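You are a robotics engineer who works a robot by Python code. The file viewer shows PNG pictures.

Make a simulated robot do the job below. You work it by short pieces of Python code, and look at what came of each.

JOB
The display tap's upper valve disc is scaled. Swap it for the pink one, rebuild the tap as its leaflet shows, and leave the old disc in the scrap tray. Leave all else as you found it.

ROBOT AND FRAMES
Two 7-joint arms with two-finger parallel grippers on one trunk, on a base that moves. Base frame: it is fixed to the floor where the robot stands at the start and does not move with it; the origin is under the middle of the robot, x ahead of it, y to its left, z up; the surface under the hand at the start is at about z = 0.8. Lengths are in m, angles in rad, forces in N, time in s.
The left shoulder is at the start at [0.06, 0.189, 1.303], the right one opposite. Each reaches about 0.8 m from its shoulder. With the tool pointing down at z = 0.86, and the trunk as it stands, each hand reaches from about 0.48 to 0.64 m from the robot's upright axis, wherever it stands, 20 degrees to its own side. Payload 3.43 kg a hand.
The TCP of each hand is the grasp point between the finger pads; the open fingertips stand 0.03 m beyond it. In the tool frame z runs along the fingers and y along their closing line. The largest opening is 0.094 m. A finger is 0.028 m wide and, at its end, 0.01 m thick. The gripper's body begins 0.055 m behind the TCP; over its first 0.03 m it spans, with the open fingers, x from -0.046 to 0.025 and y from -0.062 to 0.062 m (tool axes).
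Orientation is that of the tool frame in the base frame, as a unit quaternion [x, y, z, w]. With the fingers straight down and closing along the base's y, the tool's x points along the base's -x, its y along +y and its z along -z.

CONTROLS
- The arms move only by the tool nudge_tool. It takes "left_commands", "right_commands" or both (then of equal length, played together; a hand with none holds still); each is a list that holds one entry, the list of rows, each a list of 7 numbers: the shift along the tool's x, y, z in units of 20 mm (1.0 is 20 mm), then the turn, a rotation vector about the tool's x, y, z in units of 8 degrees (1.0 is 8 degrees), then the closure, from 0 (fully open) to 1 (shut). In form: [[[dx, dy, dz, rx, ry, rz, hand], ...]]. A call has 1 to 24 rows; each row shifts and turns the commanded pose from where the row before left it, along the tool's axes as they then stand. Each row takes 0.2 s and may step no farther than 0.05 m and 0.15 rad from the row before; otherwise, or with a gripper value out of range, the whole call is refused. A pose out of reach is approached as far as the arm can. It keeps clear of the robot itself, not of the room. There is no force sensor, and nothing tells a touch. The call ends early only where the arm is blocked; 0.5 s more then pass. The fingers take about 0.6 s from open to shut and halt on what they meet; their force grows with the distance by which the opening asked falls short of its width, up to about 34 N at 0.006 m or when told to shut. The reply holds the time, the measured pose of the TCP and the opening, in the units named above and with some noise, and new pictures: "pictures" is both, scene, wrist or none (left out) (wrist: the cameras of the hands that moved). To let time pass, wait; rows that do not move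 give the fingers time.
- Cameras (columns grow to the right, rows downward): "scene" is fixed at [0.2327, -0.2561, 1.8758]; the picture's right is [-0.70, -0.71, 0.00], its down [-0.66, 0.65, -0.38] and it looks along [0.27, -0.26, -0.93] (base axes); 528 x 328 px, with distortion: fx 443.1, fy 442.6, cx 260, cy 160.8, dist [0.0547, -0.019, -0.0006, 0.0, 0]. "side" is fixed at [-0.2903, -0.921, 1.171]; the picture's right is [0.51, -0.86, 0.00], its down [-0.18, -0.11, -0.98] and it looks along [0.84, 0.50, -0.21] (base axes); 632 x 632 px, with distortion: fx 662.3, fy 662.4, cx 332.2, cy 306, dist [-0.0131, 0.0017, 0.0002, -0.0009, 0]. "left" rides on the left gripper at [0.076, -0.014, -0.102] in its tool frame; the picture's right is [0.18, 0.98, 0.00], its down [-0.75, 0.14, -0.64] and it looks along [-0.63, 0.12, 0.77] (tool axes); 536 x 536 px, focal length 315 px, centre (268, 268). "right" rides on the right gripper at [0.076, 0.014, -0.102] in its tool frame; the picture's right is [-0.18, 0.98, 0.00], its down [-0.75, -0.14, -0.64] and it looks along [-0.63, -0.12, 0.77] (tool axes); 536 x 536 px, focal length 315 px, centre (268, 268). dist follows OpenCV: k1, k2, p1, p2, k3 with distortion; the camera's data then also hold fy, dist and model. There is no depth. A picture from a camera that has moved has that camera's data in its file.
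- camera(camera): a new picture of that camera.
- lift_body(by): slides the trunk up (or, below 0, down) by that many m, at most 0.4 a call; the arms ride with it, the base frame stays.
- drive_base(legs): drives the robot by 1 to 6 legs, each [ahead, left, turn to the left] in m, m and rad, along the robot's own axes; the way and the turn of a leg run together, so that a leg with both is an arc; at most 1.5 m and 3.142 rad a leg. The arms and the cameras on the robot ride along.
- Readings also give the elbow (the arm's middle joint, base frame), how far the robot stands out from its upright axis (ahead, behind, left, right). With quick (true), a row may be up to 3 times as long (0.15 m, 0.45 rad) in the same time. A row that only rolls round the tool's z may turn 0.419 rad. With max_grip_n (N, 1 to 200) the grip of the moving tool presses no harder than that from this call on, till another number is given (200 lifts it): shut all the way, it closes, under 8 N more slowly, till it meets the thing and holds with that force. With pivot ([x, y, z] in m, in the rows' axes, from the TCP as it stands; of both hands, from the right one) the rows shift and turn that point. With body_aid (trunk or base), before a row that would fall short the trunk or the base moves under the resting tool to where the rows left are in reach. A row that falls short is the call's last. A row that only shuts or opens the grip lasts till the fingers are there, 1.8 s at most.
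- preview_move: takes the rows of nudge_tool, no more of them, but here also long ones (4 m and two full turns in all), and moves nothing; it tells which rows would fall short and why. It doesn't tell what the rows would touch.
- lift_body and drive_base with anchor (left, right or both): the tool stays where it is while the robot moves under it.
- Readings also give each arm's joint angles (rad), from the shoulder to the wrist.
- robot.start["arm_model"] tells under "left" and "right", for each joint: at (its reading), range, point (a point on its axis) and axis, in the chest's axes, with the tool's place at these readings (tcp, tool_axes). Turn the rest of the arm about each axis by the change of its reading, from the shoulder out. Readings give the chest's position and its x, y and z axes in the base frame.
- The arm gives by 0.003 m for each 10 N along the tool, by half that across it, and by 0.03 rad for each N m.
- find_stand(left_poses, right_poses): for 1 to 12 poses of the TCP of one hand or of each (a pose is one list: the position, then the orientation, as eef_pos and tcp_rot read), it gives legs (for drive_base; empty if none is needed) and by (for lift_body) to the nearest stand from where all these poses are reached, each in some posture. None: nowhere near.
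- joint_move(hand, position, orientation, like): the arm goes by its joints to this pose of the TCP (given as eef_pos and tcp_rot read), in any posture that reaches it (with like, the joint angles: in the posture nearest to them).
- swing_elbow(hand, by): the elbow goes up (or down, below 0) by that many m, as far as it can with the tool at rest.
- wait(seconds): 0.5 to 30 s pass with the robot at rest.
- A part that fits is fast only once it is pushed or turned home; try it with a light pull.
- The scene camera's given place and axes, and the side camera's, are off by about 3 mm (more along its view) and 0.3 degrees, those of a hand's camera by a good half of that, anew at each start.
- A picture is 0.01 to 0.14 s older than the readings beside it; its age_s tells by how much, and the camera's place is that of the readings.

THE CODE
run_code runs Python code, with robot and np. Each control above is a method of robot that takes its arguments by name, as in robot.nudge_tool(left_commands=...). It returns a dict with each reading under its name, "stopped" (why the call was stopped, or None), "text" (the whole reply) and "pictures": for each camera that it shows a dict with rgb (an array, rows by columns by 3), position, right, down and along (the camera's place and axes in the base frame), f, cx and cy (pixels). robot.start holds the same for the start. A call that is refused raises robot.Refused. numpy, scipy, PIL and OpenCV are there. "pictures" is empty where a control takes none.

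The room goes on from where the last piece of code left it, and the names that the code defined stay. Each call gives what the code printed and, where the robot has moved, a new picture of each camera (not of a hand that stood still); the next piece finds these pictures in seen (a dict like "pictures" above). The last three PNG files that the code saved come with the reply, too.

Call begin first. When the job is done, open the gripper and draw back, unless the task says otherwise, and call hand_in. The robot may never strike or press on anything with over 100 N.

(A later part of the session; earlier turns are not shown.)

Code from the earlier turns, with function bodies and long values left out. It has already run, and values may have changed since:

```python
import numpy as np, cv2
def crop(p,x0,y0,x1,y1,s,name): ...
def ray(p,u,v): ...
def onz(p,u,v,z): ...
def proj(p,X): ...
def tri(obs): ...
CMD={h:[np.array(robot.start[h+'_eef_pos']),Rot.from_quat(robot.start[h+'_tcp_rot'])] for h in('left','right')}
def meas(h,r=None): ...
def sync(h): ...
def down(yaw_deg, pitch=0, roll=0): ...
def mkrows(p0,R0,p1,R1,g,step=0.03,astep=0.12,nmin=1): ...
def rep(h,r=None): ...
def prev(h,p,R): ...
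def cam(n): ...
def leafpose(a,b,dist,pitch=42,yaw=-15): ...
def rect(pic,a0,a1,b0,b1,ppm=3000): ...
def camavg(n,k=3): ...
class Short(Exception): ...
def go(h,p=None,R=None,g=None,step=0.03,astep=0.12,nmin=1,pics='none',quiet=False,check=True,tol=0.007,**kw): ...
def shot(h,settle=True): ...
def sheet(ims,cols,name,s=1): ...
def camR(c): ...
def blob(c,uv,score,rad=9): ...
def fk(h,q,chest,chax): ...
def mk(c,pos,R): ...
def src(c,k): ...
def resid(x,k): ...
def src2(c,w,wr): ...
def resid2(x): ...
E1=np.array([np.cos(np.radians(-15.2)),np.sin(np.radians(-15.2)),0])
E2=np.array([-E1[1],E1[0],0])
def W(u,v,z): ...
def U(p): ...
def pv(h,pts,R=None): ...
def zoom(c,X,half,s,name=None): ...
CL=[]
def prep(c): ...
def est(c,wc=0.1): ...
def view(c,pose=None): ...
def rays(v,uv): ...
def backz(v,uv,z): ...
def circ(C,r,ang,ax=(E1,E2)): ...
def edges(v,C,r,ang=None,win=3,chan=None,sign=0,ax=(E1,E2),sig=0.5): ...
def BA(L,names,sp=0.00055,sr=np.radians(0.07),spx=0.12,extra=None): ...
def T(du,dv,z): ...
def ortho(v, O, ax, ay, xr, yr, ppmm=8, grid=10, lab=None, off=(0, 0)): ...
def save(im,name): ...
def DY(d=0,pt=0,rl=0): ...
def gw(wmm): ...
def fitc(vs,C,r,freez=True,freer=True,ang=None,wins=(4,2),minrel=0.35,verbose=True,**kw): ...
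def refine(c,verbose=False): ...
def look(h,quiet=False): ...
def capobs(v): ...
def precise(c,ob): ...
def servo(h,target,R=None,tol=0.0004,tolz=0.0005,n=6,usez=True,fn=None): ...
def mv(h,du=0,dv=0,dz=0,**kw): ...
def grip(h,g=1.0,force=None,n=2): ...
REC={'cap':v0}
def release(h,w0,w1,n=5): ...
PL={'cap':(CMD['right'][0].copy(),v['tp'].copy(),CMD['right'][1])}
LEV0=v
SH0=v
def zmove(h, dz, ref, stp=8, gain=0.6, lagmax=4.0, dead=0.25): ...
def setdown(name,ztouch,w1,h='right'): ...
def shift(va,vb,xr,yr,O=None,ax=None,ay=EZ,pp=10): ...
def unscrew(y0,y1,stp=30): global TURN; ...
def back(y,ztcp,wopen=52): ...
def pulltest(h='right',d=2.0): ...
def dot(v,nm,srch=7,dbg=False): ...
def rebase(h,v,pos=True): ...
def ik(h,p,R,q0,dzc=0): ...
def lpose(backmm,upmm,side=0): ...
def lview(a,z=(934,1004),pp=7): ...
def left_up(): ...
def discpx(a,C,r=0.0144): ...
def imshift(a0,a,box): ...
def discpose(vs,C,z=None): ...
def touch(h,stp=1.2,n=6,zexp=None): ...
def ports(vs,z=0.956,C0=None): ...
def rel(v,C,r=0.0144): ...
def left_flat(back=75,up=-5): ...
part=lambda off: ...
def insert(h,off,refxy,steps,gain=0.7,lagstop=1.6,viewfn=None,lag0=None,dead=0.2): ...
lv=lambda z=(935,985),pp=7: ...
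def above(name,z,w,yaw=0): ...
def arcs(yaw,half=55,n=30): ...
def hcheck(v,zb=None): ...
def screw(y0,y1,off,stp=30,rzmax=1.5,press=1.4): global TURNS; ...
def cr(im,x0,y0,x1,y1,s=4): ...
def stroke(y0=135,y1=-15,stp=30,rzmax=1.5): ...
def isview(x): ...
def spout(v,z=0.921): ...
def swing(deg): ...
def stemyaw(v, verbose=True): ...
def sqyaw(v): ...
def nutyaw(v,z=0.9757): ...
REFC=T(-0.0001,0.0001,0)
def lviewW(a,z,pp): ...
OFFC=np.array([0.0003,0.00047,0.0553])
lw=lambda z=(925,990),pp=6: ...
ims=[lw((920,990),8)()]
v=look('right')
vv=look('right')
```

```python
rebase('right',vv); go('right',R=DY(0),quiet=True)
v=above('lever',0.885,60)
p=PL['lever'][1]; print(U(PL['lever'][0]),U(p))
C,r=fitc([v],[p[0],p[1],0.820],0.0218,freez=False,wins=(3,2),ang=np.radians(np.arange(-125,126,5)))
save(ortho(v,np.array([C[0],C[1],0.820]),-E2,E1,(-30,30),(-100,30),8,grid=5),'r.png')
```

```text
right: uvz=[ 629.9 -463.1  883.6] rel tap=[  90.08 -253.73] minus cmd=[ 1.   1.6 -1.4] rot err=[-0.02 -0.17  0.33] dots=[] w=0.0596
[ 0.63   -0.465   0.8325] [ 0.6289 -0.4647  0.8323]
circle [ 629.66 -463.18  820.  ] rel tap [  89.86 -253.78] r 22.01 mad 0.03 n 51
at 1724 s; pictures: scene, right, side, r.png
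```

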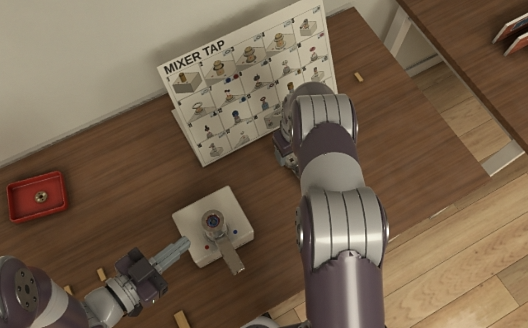

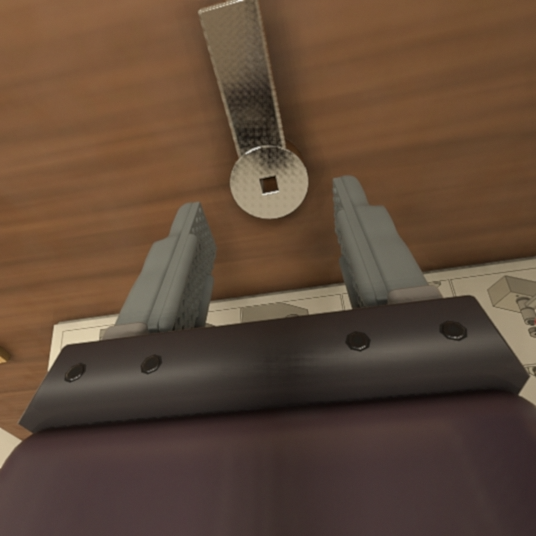

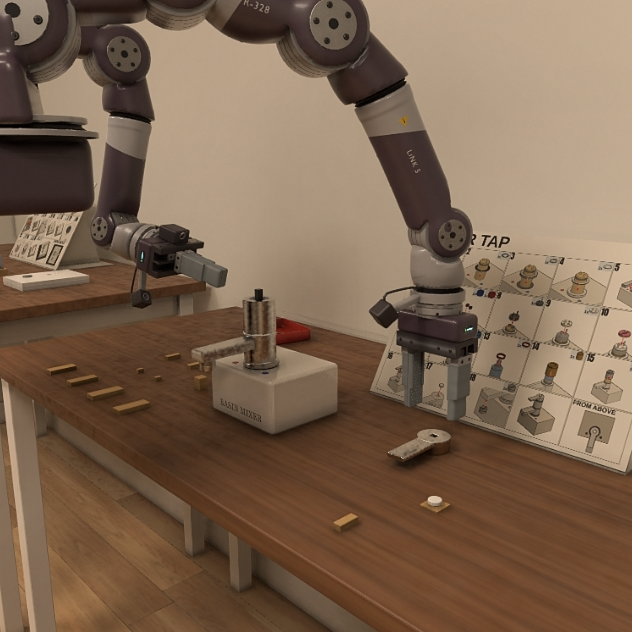

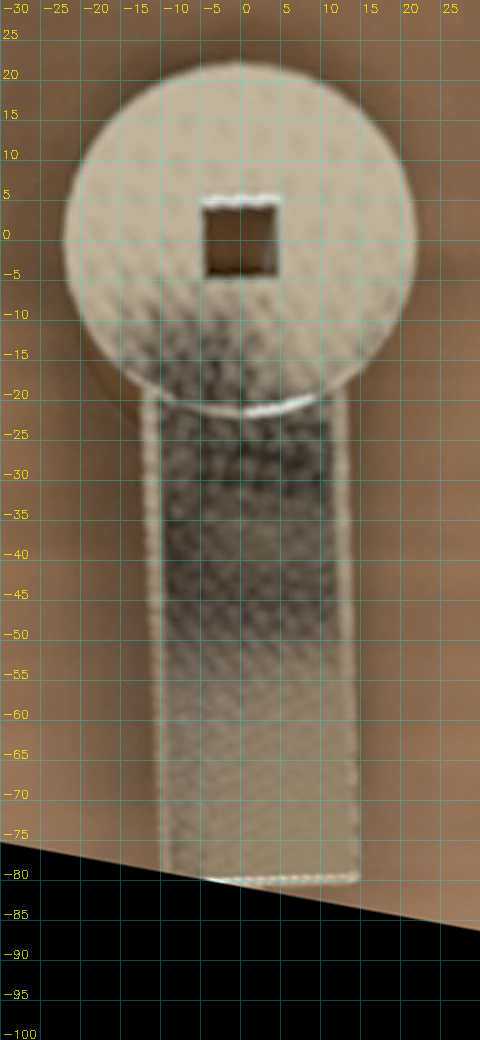

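```python
LC=C.copy()
go('right',R=DY(1.0),quiet=True)
v1=servo('right',np.array([LC[0],LC[1],0.858])-E2*0.00047,n=3)
v1=servo('right',np.array([LC[0],LC[1],0.8335])-E2*0.00047,n=5)
hubang=np.radians(np.r_[np.arange(-50,51,5)])
C,r=fitc([v1],LC,0.022,freez=False,wins=(3,2),ang=np.radians(np.arange(-125,126,5))); print(v1['tR'].inv().apply(C-v1['tp'])*1000)
print(grip('right',1.0,34,6)); v2=look('right')
mv('right',0,0,12,step=0.004); v3=look('right')
def toolortho(v,z,xr=(-26,26),yr=(-85,26),pp=8):
    return ortho(v,v['tp']+v['tR'].apply([0,0,z]),v['tR'].apply([0,-1,0]),v['tR'].apply([-1,0,0]),xr,yr,pp,grid=5)
zt=v2['tp'][2]-0.820; print(zt)
sheet([toolortho(REC['lever'],REC['lever']['tp'][2]-1.001),toolortho(v2,zt),toolortho(v3,zt)],3,'r.png')
```

```text
right servo 2: err=[ 0.18 -0.26 -0.03] uvz=[ 629.8 -463.9  858. ] minus cmd=[ 1.2 -1.2 -1.3] rot err=[-0.09 -0.21  0.3 ] dots=[] w=0.0596
right servo 4: err=[ 0.1  -0.2  -0.13] uvz=[ 629.8 -463.8  833.4] minus cmd=[ 0.9 -0.1 -1.1] rot err=[-0.09 -0.2   0.29] dots=[] w=0.0596
circle [ 628.75 -464.31  820.  ] rel tap [  88.95 -254.91] r 22.02 mad 0.05 n 49
[ 1.0661 -0.4216 13.3646]
0.0432
right: uvz=[ 629.7 -463.8  833.8] rel tap=[  89.9  -254.37] minus cmd=[ 0.8 -0.  -0.7] rot err=[ 0.08 -0.11  0.3 ] dots=[] w=0.0432
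right: uvz=[ 630.2 -464.3  845.8] rel tap=[  90.38 -254.94] minus cmd=[ 1.3 -0.6 -0.6] rot err=[ 0.06 -0.12  0.34] dots=[] w=0.0432
0.013772189063355755
at 1735 s; pictures: scene, right, side, r.png
```

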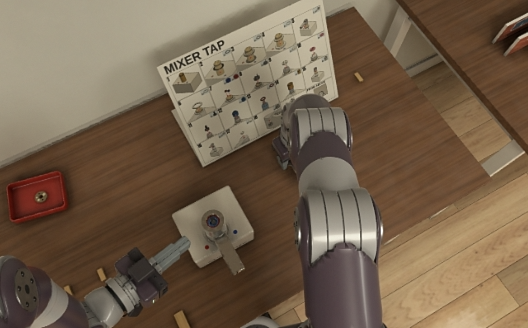

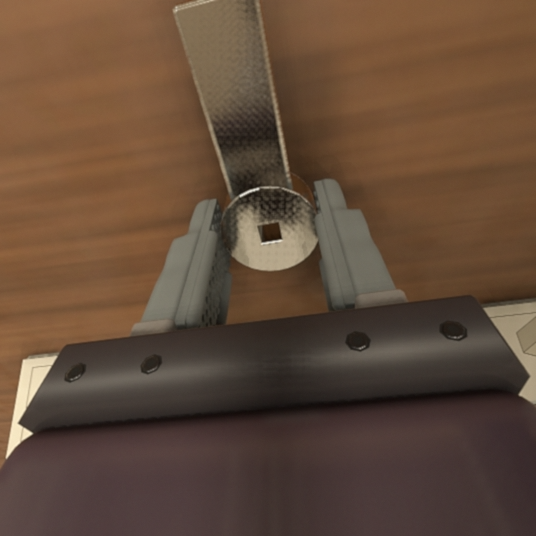

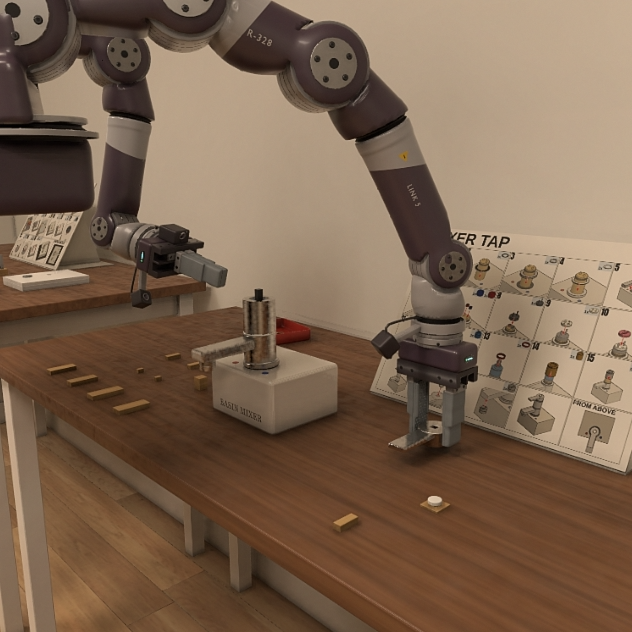

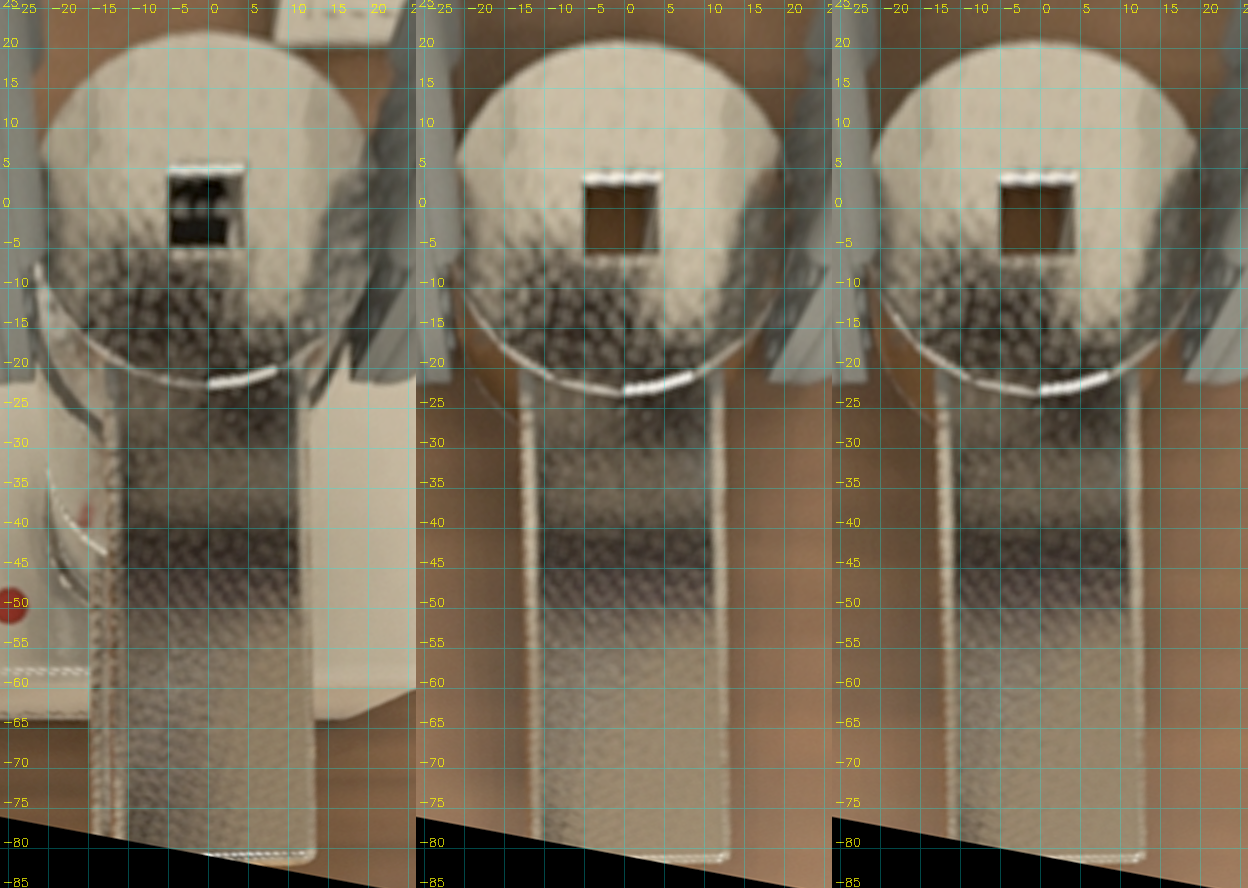

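```python
OFFL=np.array([0.0011,0.00042,0.0338]); REFL=T(-0.0003,-0.0001,0)
go('right',W(0.615,-0.4647,0.93),quiet=True,step=0.02)
go('right',W(0.58,-0.4647,1.05),quiet=True,step=0.025)
go('right',T(0,0,1.05),DY(-1.3),quiet=True,step=0.025)
v=look('right'); CMD['right'][1]=v['tR']; go('right',R=DY(-1.3),quiet=True)
v=servo('right',T(-0.0003,-0.0001,0.998),fn=part(OFFL),n=6,tol=0.00035,tolz=0.0007)
a=look('left'); save(lviewW(a,(965,1010),14),'l.png')
save(toolortho(v,0.0138),'r.png')
```

```text
right: uvz=[ 538.5 -210.5 1048.7] rel tap=[-1.3  -1.08] minus cmd=[-1.3 -1.1 -1.3] rot err=[-0.2  -0.33 -0.1 ] dots=['r'] w=0.0432
right servo 3: err=[ 0.03 -0.35  0.38] uvz=[ 540.7 -210.3 1032.2] minus cmd=[-1.  -2.  -0.2] rot err=[0.09 0.16 0.38] dots=['r'] w=0.0432
left: uvz=[ 514.4 -118.5 1013.4] rel tap=[-25.41  90.92] minus cmd=[-1.2 -0.6  3.4] rot err=[-0.03 -0.22 -0.03] dots=[] w=0.0003
at 1747 s; pictures: scene, right, side, l.png, r.png
```

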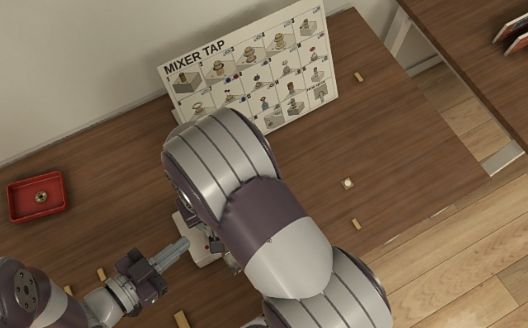

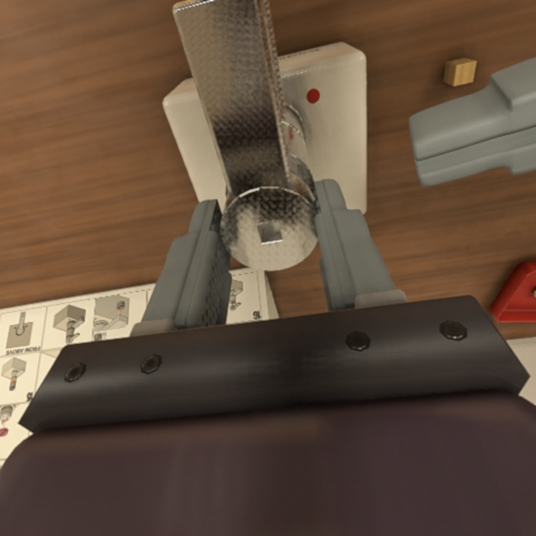

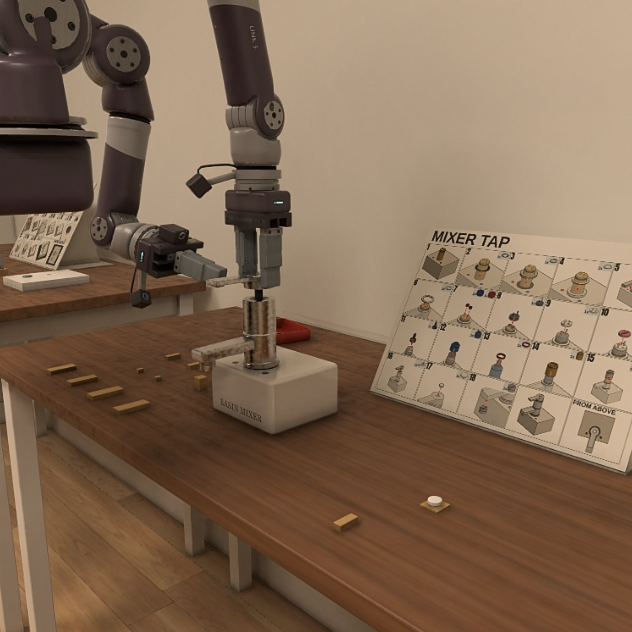

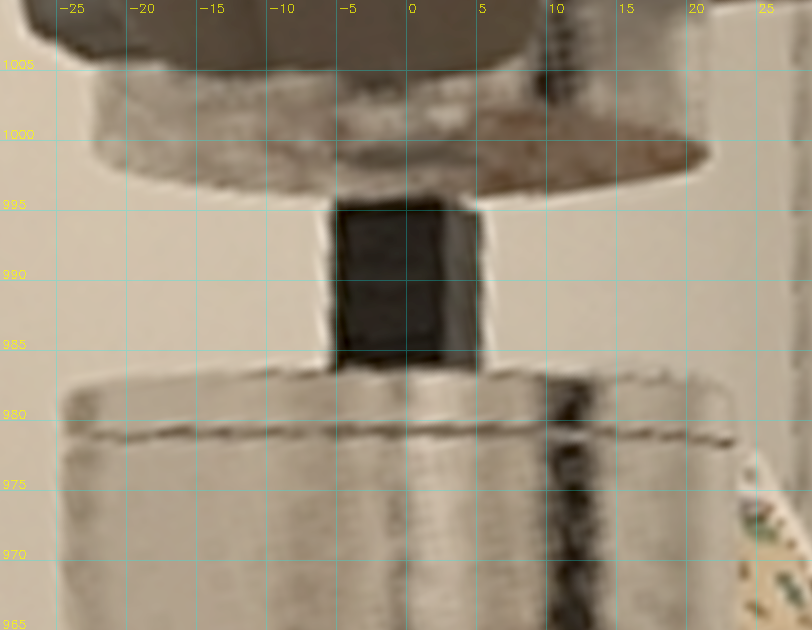

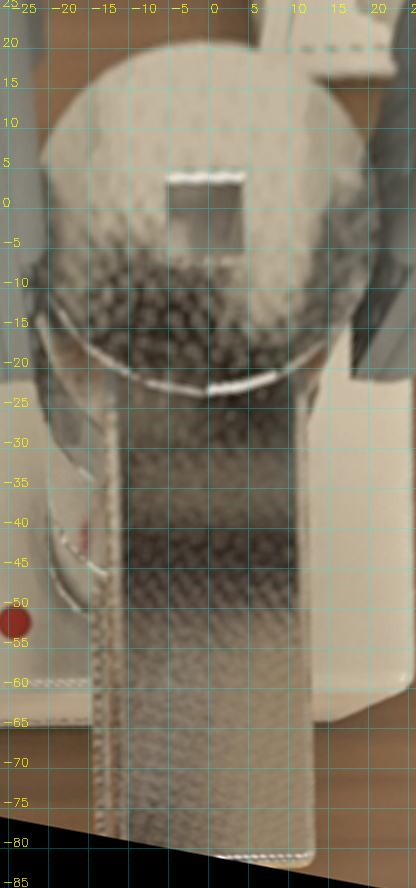

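```python
REFL=T(-0.00062,-0.0001,0)
v=servo('right',T(-0.00062,-0.0001,0.9962),fn=part(OFFL),n=6,tol=0.0003,tolz=0.0006)
l0=(v['tp']-CMD['right'][0])[2]*1000
ims0=[lw((970,1010),7)()]
v,ims=insert('right',OFFL,REFL,[1.3,1.2,1.2,1.5],lag0=l0,lagstop=1.4,dead=0.25,gain=0.6,viewfn=lw((970,1010),7))
sheet(ims0+ims,3,'l.png')
```

```text
right servo 3: err=[-0.14  0.19 -0.43] uvz=[ 540.2 -209.8 1029.6] minus cmd=[-1.  -0.7 -0.5] rot err=[0.06 0.13 0.42] dots=['r'] w=0.0432
  part z=994.6 tcp z=1028.4 off=[0.03 0.41] minus cmd=[-0.9 -0.5 -0.4] rot=[0.08 0.12 0.44] ['r'] w=0.0432
  part z=993.5 tcp z=1027.3 off=[-0.8   0.42] minus cmd=[-1.7 -0.2 -0.3] rot=[0.07 0.14 0.41] ['r'] w=0.0432
  part z=991.4 tcp z=1025.2 off=[0.25 0.12] minus cmd=[-1.1 -0.2 -1.2] rot=[0.07 0.15 0.39] ['r'] w=0.0432
  part z=990.2 tcp z=1024.0 off=[ 0.01 -0.16] minus cmd=[-1.4 -0.5 -0.8] rot=[0.06 0.13 0.38] ['r'] w=0.0432
at 1758 s; pictures: scene, right, side, l.png
```

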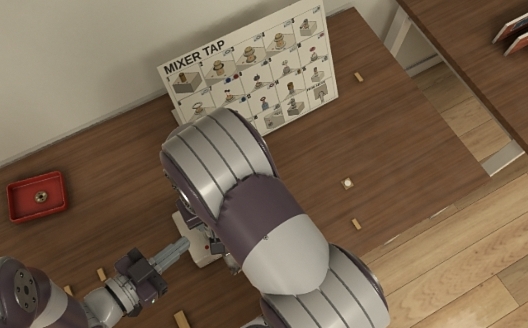

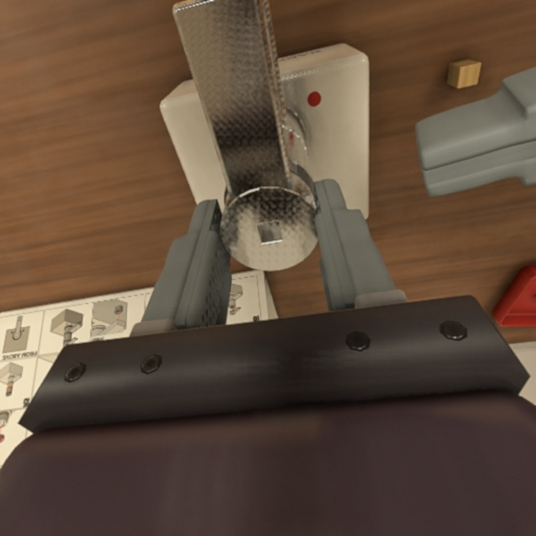

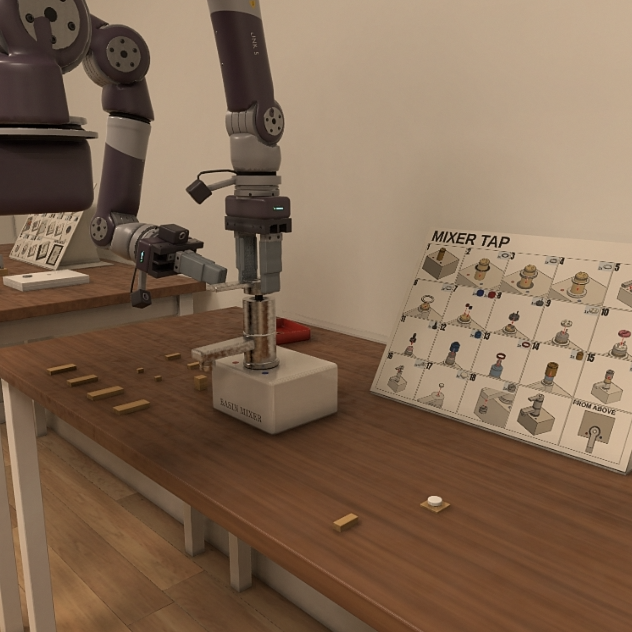

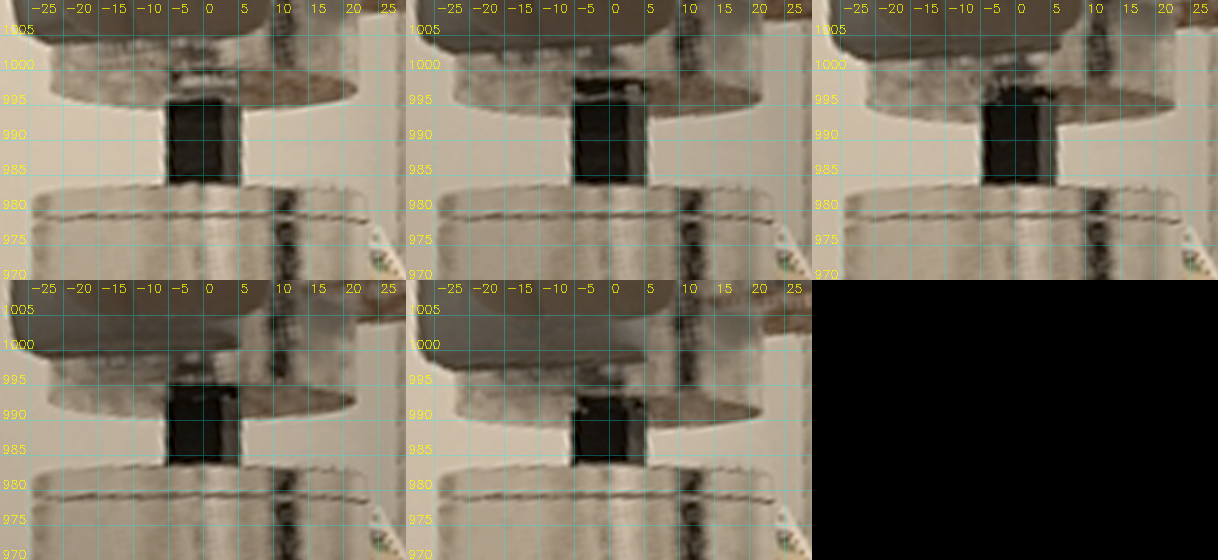

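```python
v,ims=insert('right',OFFL,REFL,[2,2,1.3,1.0,0.8,0.8],lag0=-0.6,lagstop=1.3,dead=0.35,gain=0.5,viewfn=lw((970,1010),7))
sheet(ims,3,'l.png')
save(lviewW(CL[-1],(965,1012),12),'a.png')
```

```text
part z=988.1 tcp z=1021.9 off=[0.69 0.42] minus cmd=[-0.6  0.1 -0.9] rot=[0.06 0.19 0.38] ['r'] w=0.0432
  part z=987.6 tcp z=1021.4 off=[0.73 0.59] minus cmd=[-0.3  0.4  0.5] rot=[0.06 0.18 0.39] ['r'] w=0.0432
  part z=985.2 tcp z=1019.0 off=[ 0.18 -0.55] minus cmd=[-0.5 -0.4 -0.5] rot=[0.05 0.1  0.4 ] ['r'] w=0.0432
  part z=984.3 tcp z=1018.1 off=[0.85 0.47] minus cmd=[ 0.2  0.3 -0.4] rot=[0.07 0.2  0.38] ['r'] w=0.0432
  part z=983.1 tcp z=1016.9 off=[-0.29  0.4 ] minus cmd=[-0.5  0.5 -0.8] rot=[0.05 0.13 0.44] ['r'] w=0.0432
  part z=983.0 tcp z=1016.8 off=[-0.31  0.4 ] minus cmd=[-0.5  0.7 -0.1] rot=[0.05 0.13 0.44] ['r'] w=0.0432
at 1771 s; pictures: scene, right, side, l.png, a.png
```

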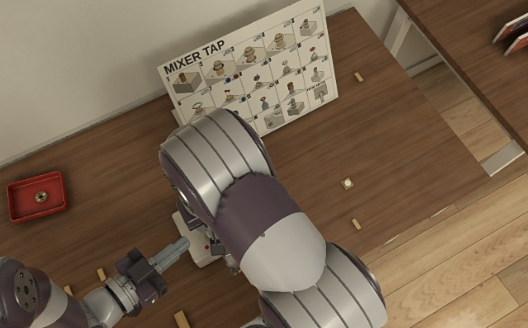

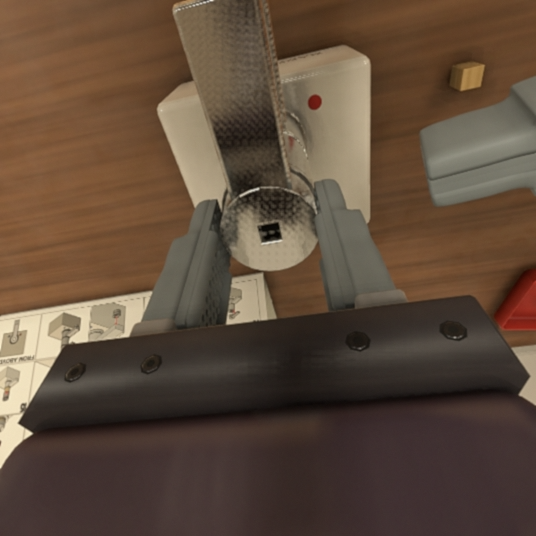

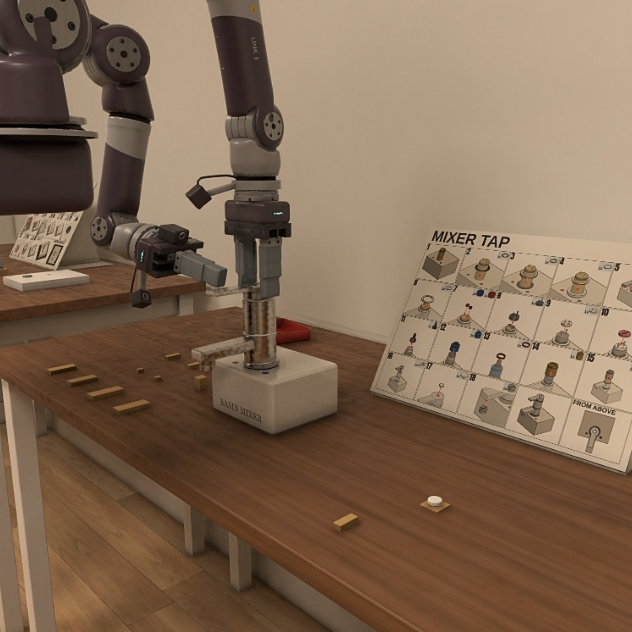

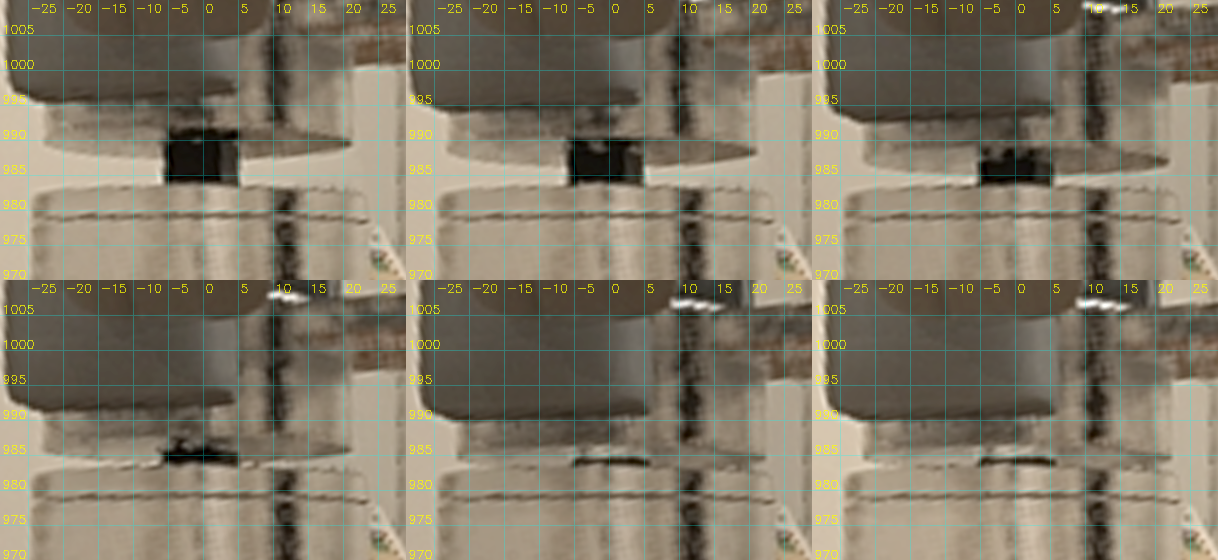

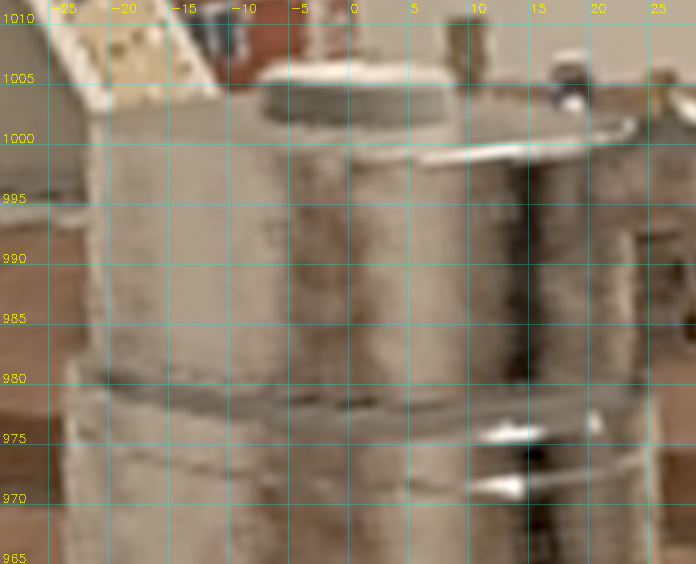

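```python
ims=[]
for i in range(4):
    mv('right',0,0,-0.8,step=0.002); v=look('right'); ims.append(lw((970,1010),9)())
    if (v['tp']-CMD['right'][0])[2]>0.0018: break
sheet(ims,2,'l.png')
```

```text
right: uvz=[ 539.8 -210.1 1015.5] rel tap=[ 0.02 -0.74] minus cmd=[-0.8  0.1 -0.7] rot err=[0.07 0.12 0.43] dots=['r'] w=0.0432
right: uvz=[ 540.8 -209.8 1016.3] rel tap=[ 0.99 -0.36] minus cmd=[0.2 0.5 0.9] rot err=[0.   0.07 0.39] dots=['r'] w=0.0432
right: uvz=[ 540.9 -209.7 1016.1] rel tap=[ 1.07 -0.33] minus cmd=[0.3 0.6 1.6] rot err=[-0.    0.1   0.39] dots=['r'] w=0.0432
right: uvz=[ 540.9 -209.7 1016. ] rel tap=[ 1.06 -0.33] minus cmd=[0.3 0.6 2.3] rot err=[0.01 0.08 0.39] dots=['r'] w=0.0432
at 1777 s; pictures: scene, side, l.png
```

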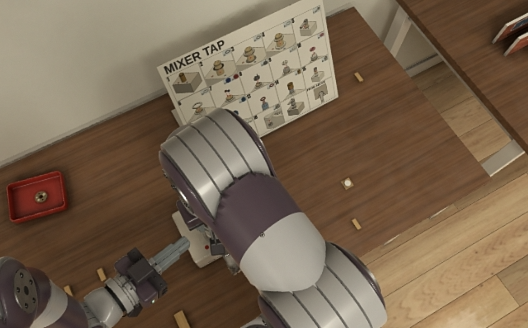

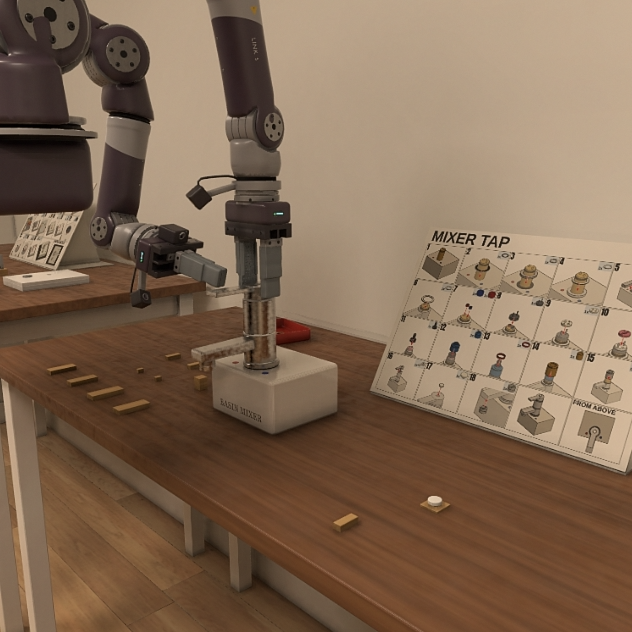

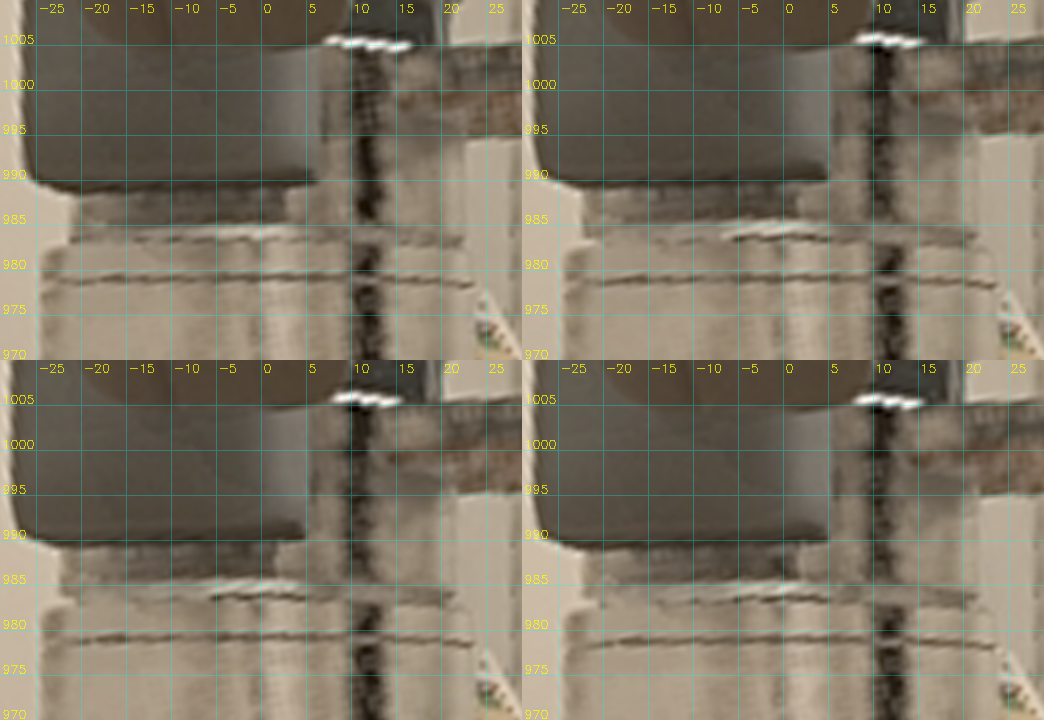

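```python
mv('right',0,0,2.7,step=0.002); v=look('right')
r=pulltest('right',1.0); r=pulltest('right',0.6)
mv('right',0,0,-2.6,step=0.002); v=look('right')
mv('right',0.4,0,1.0,step=0.002)
print(release('right',42,60,5)); v=look('right')
rebase('right',v)
mv('right',0,0,34,step=0.012); go('right',R=DY(0),quiet=True); vv=look('right'); LEV2=vv
sheet([ortho(x,T(0,0,1.002),-E2,E1,(-30,30),(-85,28),8,grid=5) for x in (LEV0,vv)],2,'r.png')
for x in (LEV0,vv):
    fitc([x],T(0,0,1.002),0.022,freez=False,wins=(2,1.5),ang=np.radians(np.arange(-120,121,4)))
save(lw((960,1012),12)(),'l.png')
```

```text
right: uvz=[ 541.  -209.7 1015.9] rel tap=[ 1.15 -0.29] minus cmd=[ 0.4  0.6 -0.5] rot err=[0.01 0.11 0.4 ] dots=['r'] w=0.0432
  pull 1.0: rise 0.19 lag -1.3
  pull 0.6: rise 0.05 lag -1.9
right: uvz=[ 540.9 -209.7 1016. ] rel tap=[ 1.09 -0.34] minus cmd=[0.3 0.5 0.6] rot err=[0.01 0.11 0.35] dots=['r'] w=0.0432
0.0596
right: uvz=[ 540.7 -210.5 1016.4] rel tap=[ 0.94 -1.07] minus cmd=[-0.2 -0.2 -0.1] rot err=[0.05 0.32 0.35] dots=['r'] w=0.0596
right: uvz=[ 539.9 -210.5 1049.4] rel tap=[ 0.07 -1.12] minus cmd=[-0.9 -0.  -1. ] rot err=[ 0.29 -0.36 -0.43] dots=['r'] w=0.0596
circle [ 538.78 -208.42 1002.  ] rel tap [-1.02  0.98] r 21.61 mad 0.06 n 47
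circle [ 540.14 -209.43 1002.  ] rel tap [ 0.34 -0.03] r 21.93 mad 0.07 n 53
at 1788 s; pictures: scene, right, side, r.png, l.png
```

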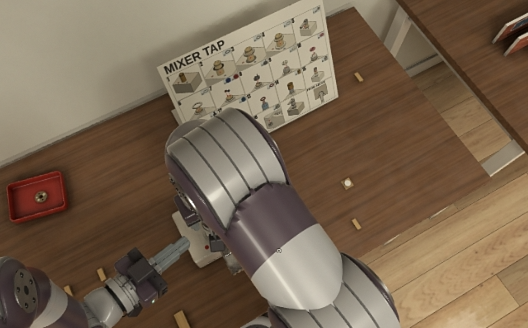

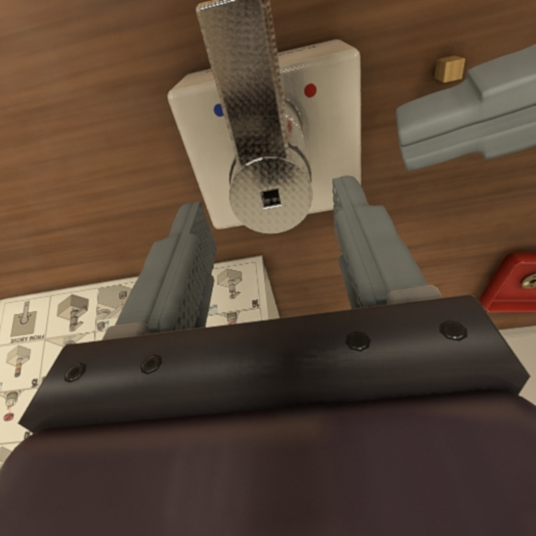

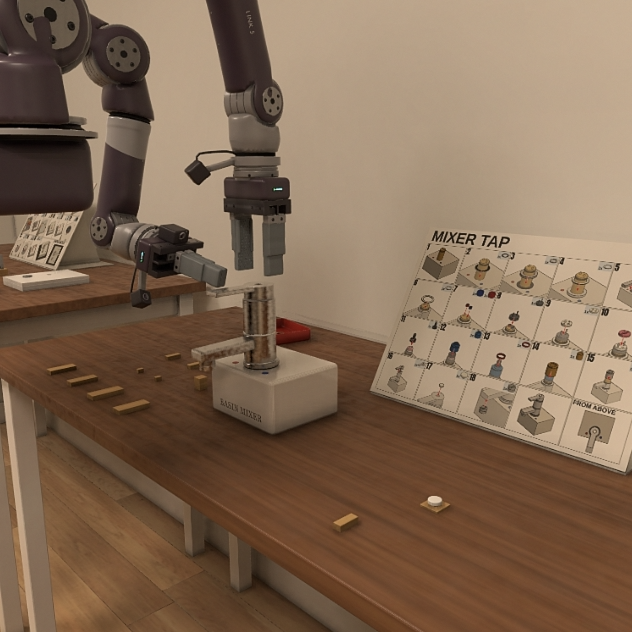

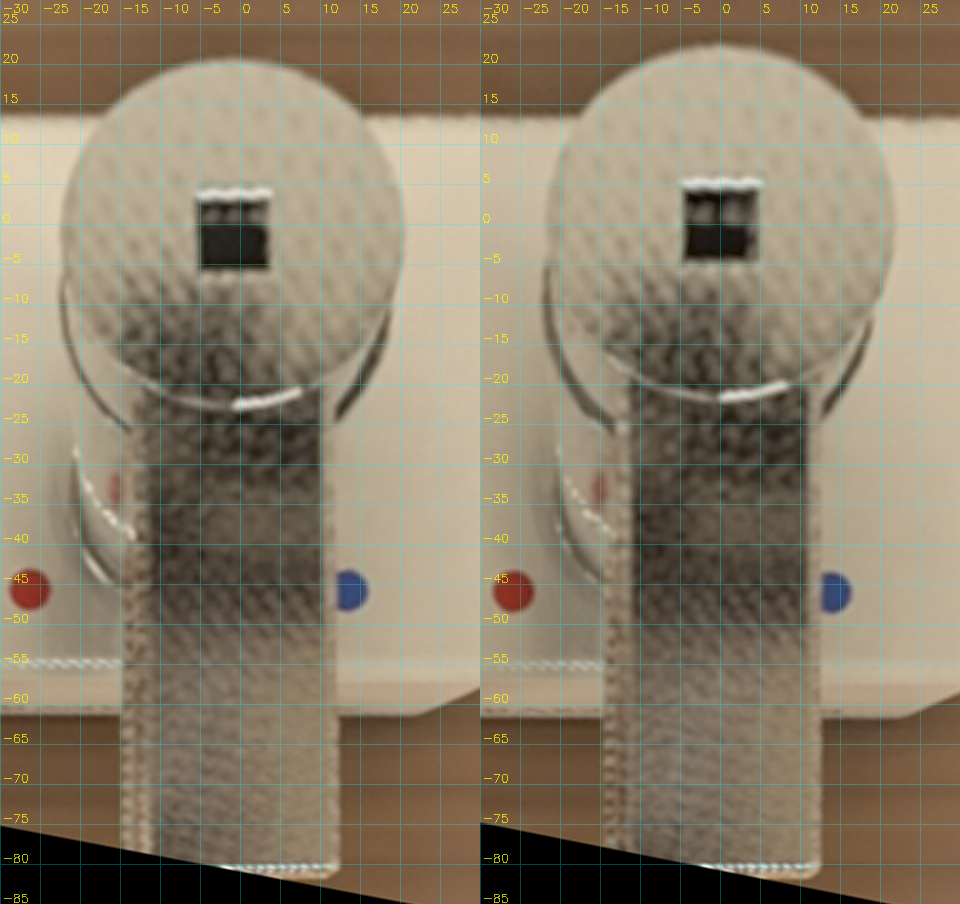

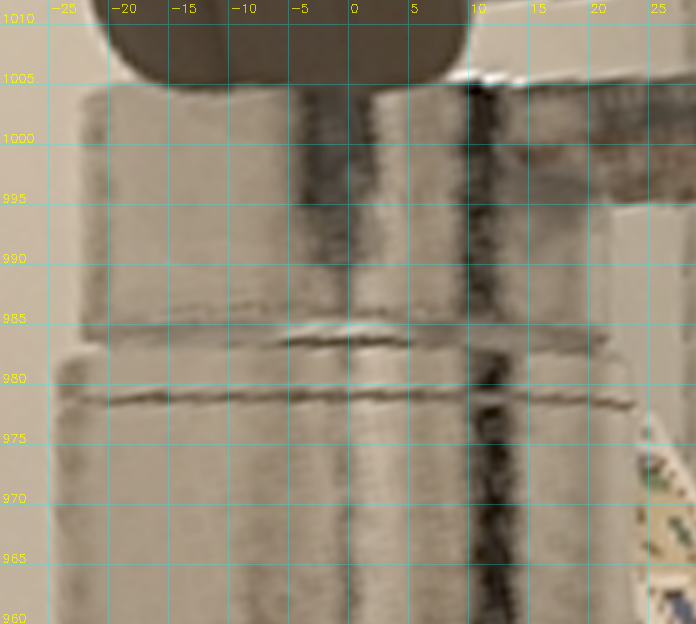

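```python
rebase('right',vv); go('right',R=DY(0),quiet=True); mv('right',0,0,8)
v=above('cap',0.87,28)
p=PL['cap'][1]; print(U(PL['cap'][0]),U(p))
C,r=fitc([v],[p[0],p[1],0.8098],0.008,freez=False,wins=(3,2),chan=[0,0,1],sign=-1)
save(ortho(v,np.array([C[0],C[1],0.8098]),-E2,E1,(-20,20),(-20,20),14,grid=5),'r.png')
```

```text
right: uvz=[ 509.9 -561.3  870.8] rel tap=[ -29.89 -351.89] minus cmd=[ 2.4 -1.8  0.8] rot err=[-0.12 -0.05  0.02] dots=[] w=0.0276
[ 0.5075 -0.5606  0.8339] [ 0.5075 -0.5595  0.835 ]
circle [ 506.73 -558.73  809.8 ] rel tap [ -33.07 -349.33] r 7.85 mad 0.05 n 38
at 1795 s; pictures: scene, right, side, r.png
```

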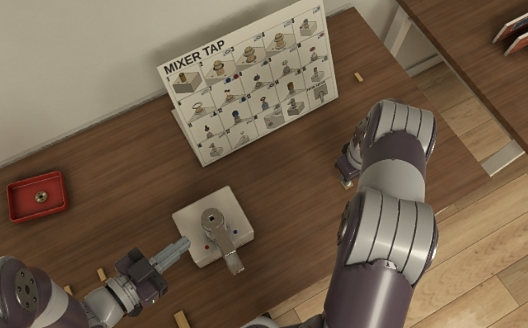

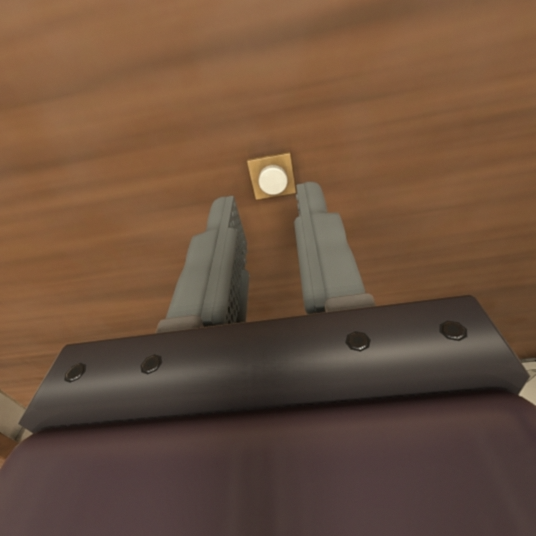

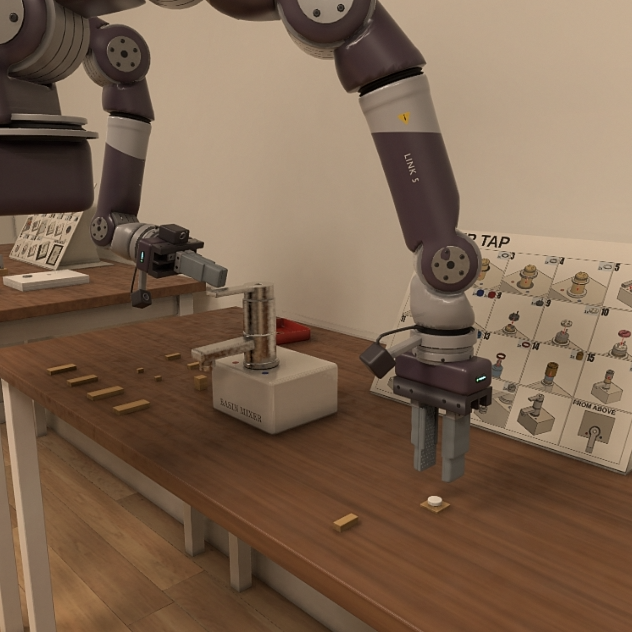

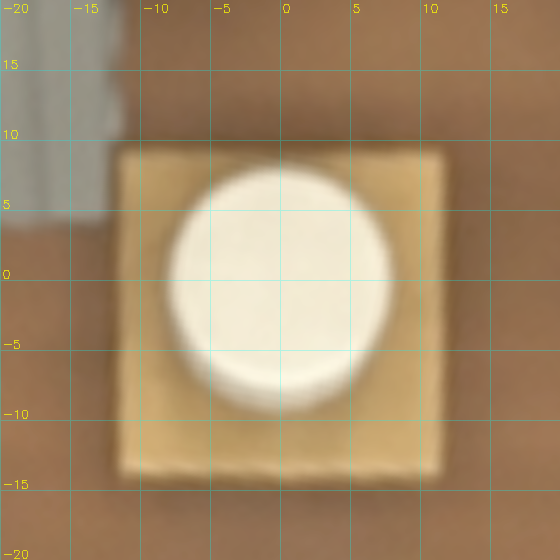

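```python
KC=C.copy()
v1=servo('right',np.array([KC[0],KC[1],0.845])-E2*0.00047,n=4)
C,r=fitc([v1],KC,0.008,freez=False,wins=(2,1.5),chan=[0,0,1],sign=-1,ang=np.radians(np.arange(-110,111,6)))
C3,r3=fitc([v,v1],KC,0.008,freez=True,wins=(2,1.5),chan=[0,0,1],sign=-1,ang=np.radians(np.arange(-110,111,6)))
KC=C.copy()
v1=servo('right',np.array([KC[0],KC[1],0.8368])-E2*0.00047,n=4)
mv('right',0,0,-1.2,step=0.002); v1=look('right')
mv('right',0,0,-0.9,step=0.002); v1=look('right')
save(toolortho(v1,v1['tp'][2]-0.8098,(-20,20),(-20,20),14),'r.png')
s1=cam('side'); save(cr(s1['rgb'],400,460,470,520,10),'s.png')
```

```text
right servo 3: err=[ 0.42  0.86 -0.61] uvz=[ 507.2 -558.3  844.4] minus cmd=[2.8 0.6 0.6] rot err=[-0.1  -0.03  0.04] dots=[] w=0.0276
circle [ 506.82 -557.92  809.8 ] rel tap [ -32.98 -348.52] r 7.73 mad 0.05 n 37
circle [ 507.11 -558.69  808.96] rel tap [ -32.69 -349.29] r 7.92 mad 0.11 n 66
right servo 3: err=[-0.27 -0.1  -0.13] uvz=[ 506.5 -558.5  836.7] minus cmd=[ 3.5 -1.2  0.6] rot err=[-0.11  0.    0.01] dots=[] w=0.0276
right: uvz=[ 505.8 -558.2  835.3] rel tap=[ -33.98 -348.76] minus cmd=[ 2.7 -0.8  0.4] rot err=[-0.11 -0.01  0.03] dots=[] w=0.0276
right: uvz=[ 505.5 -558.1  834.1] rel tap=[ -34.3  -348.67] minus cmd=[ 2.4 -0.7  0.1] rot err=[-0.1  -0.02  0.04] dots=[] w=0.0276
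at 1804 s; pictures: scene, right, side, r.png, s.png
```

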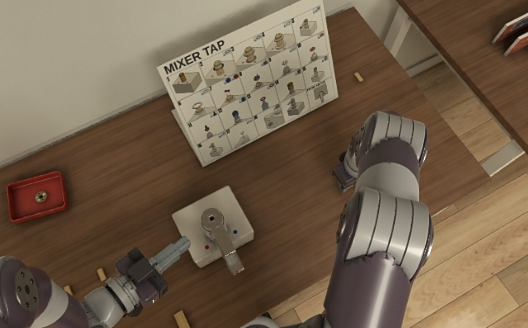

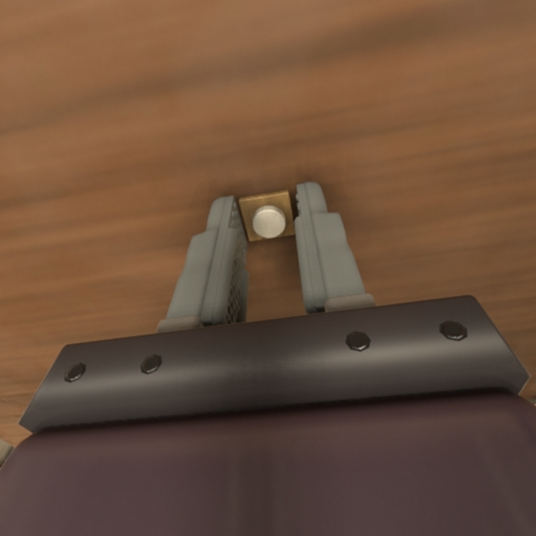

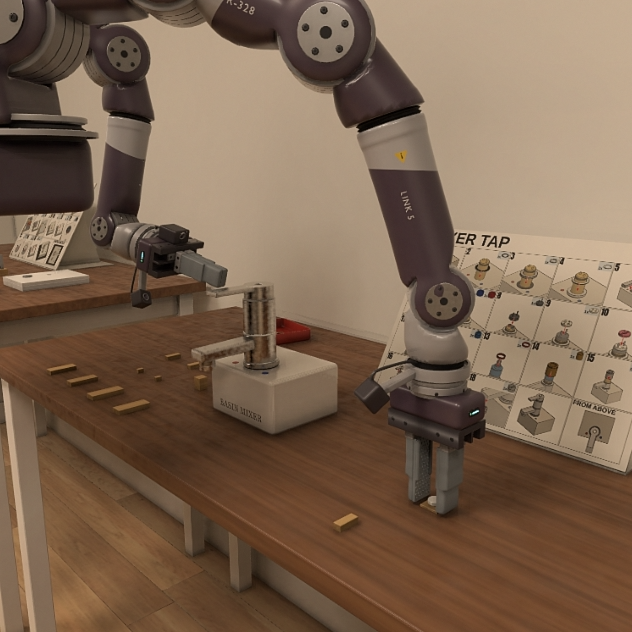

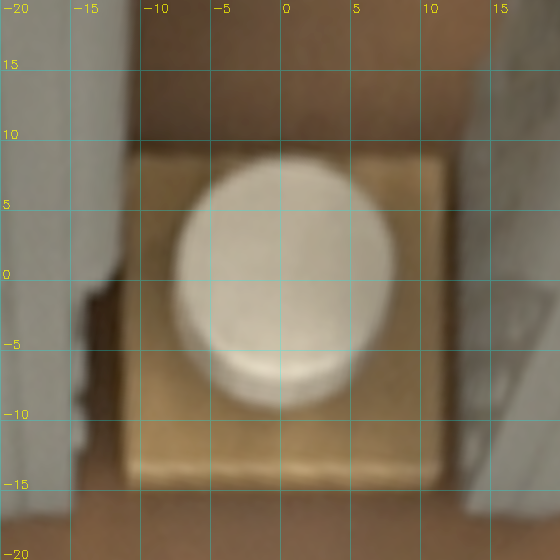

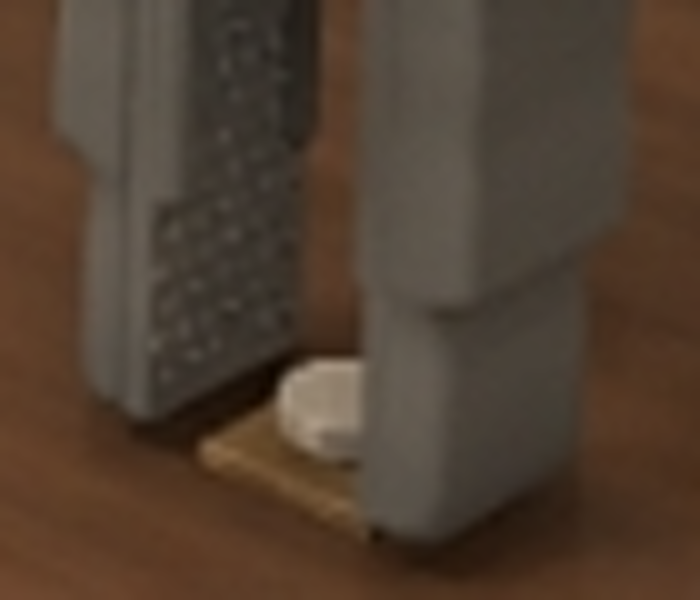

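```python
mv('right',0.7,-0.7,-0.5,step=0.002); v1=look('right')
print(release('right',27,19,4)); print(grip('right',1.0,15,6)); v2=look('right')
mv('right',0,0,4,step=0.002); mv('right',0,0,8,step=0.003); v3=look('right')
sheet([toolortho(x,0.0252,(-20,20),(-20,20),12) for x in (REC['cap'],v2,v3)],3,'r.png')
s1=cam('side'); save(cr(s1['rgb'],400,455,470,520,10),'s.png')
```

```text
right: uvz=[ 506.3 -558.7  834.6] rel tap=[ -33.51 -349.3 ] minus cmd=[ 2.5 -0.7  1.1] rot err=[-0.11 -0.03  0.03] dots=[] w=0.0276
0.0182
0.0145
right: uvz=[ 506.1 -559.2  835.1] rel tap=[ -33.69 -349.79] minus cmd=[ 2.3 -1.2  1.6] rot err=[-0.04 -0.02  0.28] dots=[] w=0.0145
right: uvz=[ 505.6 -559.   846.5] rel tap=[ -34.16 -349.58] minus cmd=[ 1.9 -1.   1. ] rot err=[-0.02 -0.    0.32] dots=[] w=0.0145
at 1811 s; pictures: scene, right, side, r.png, s.png
```

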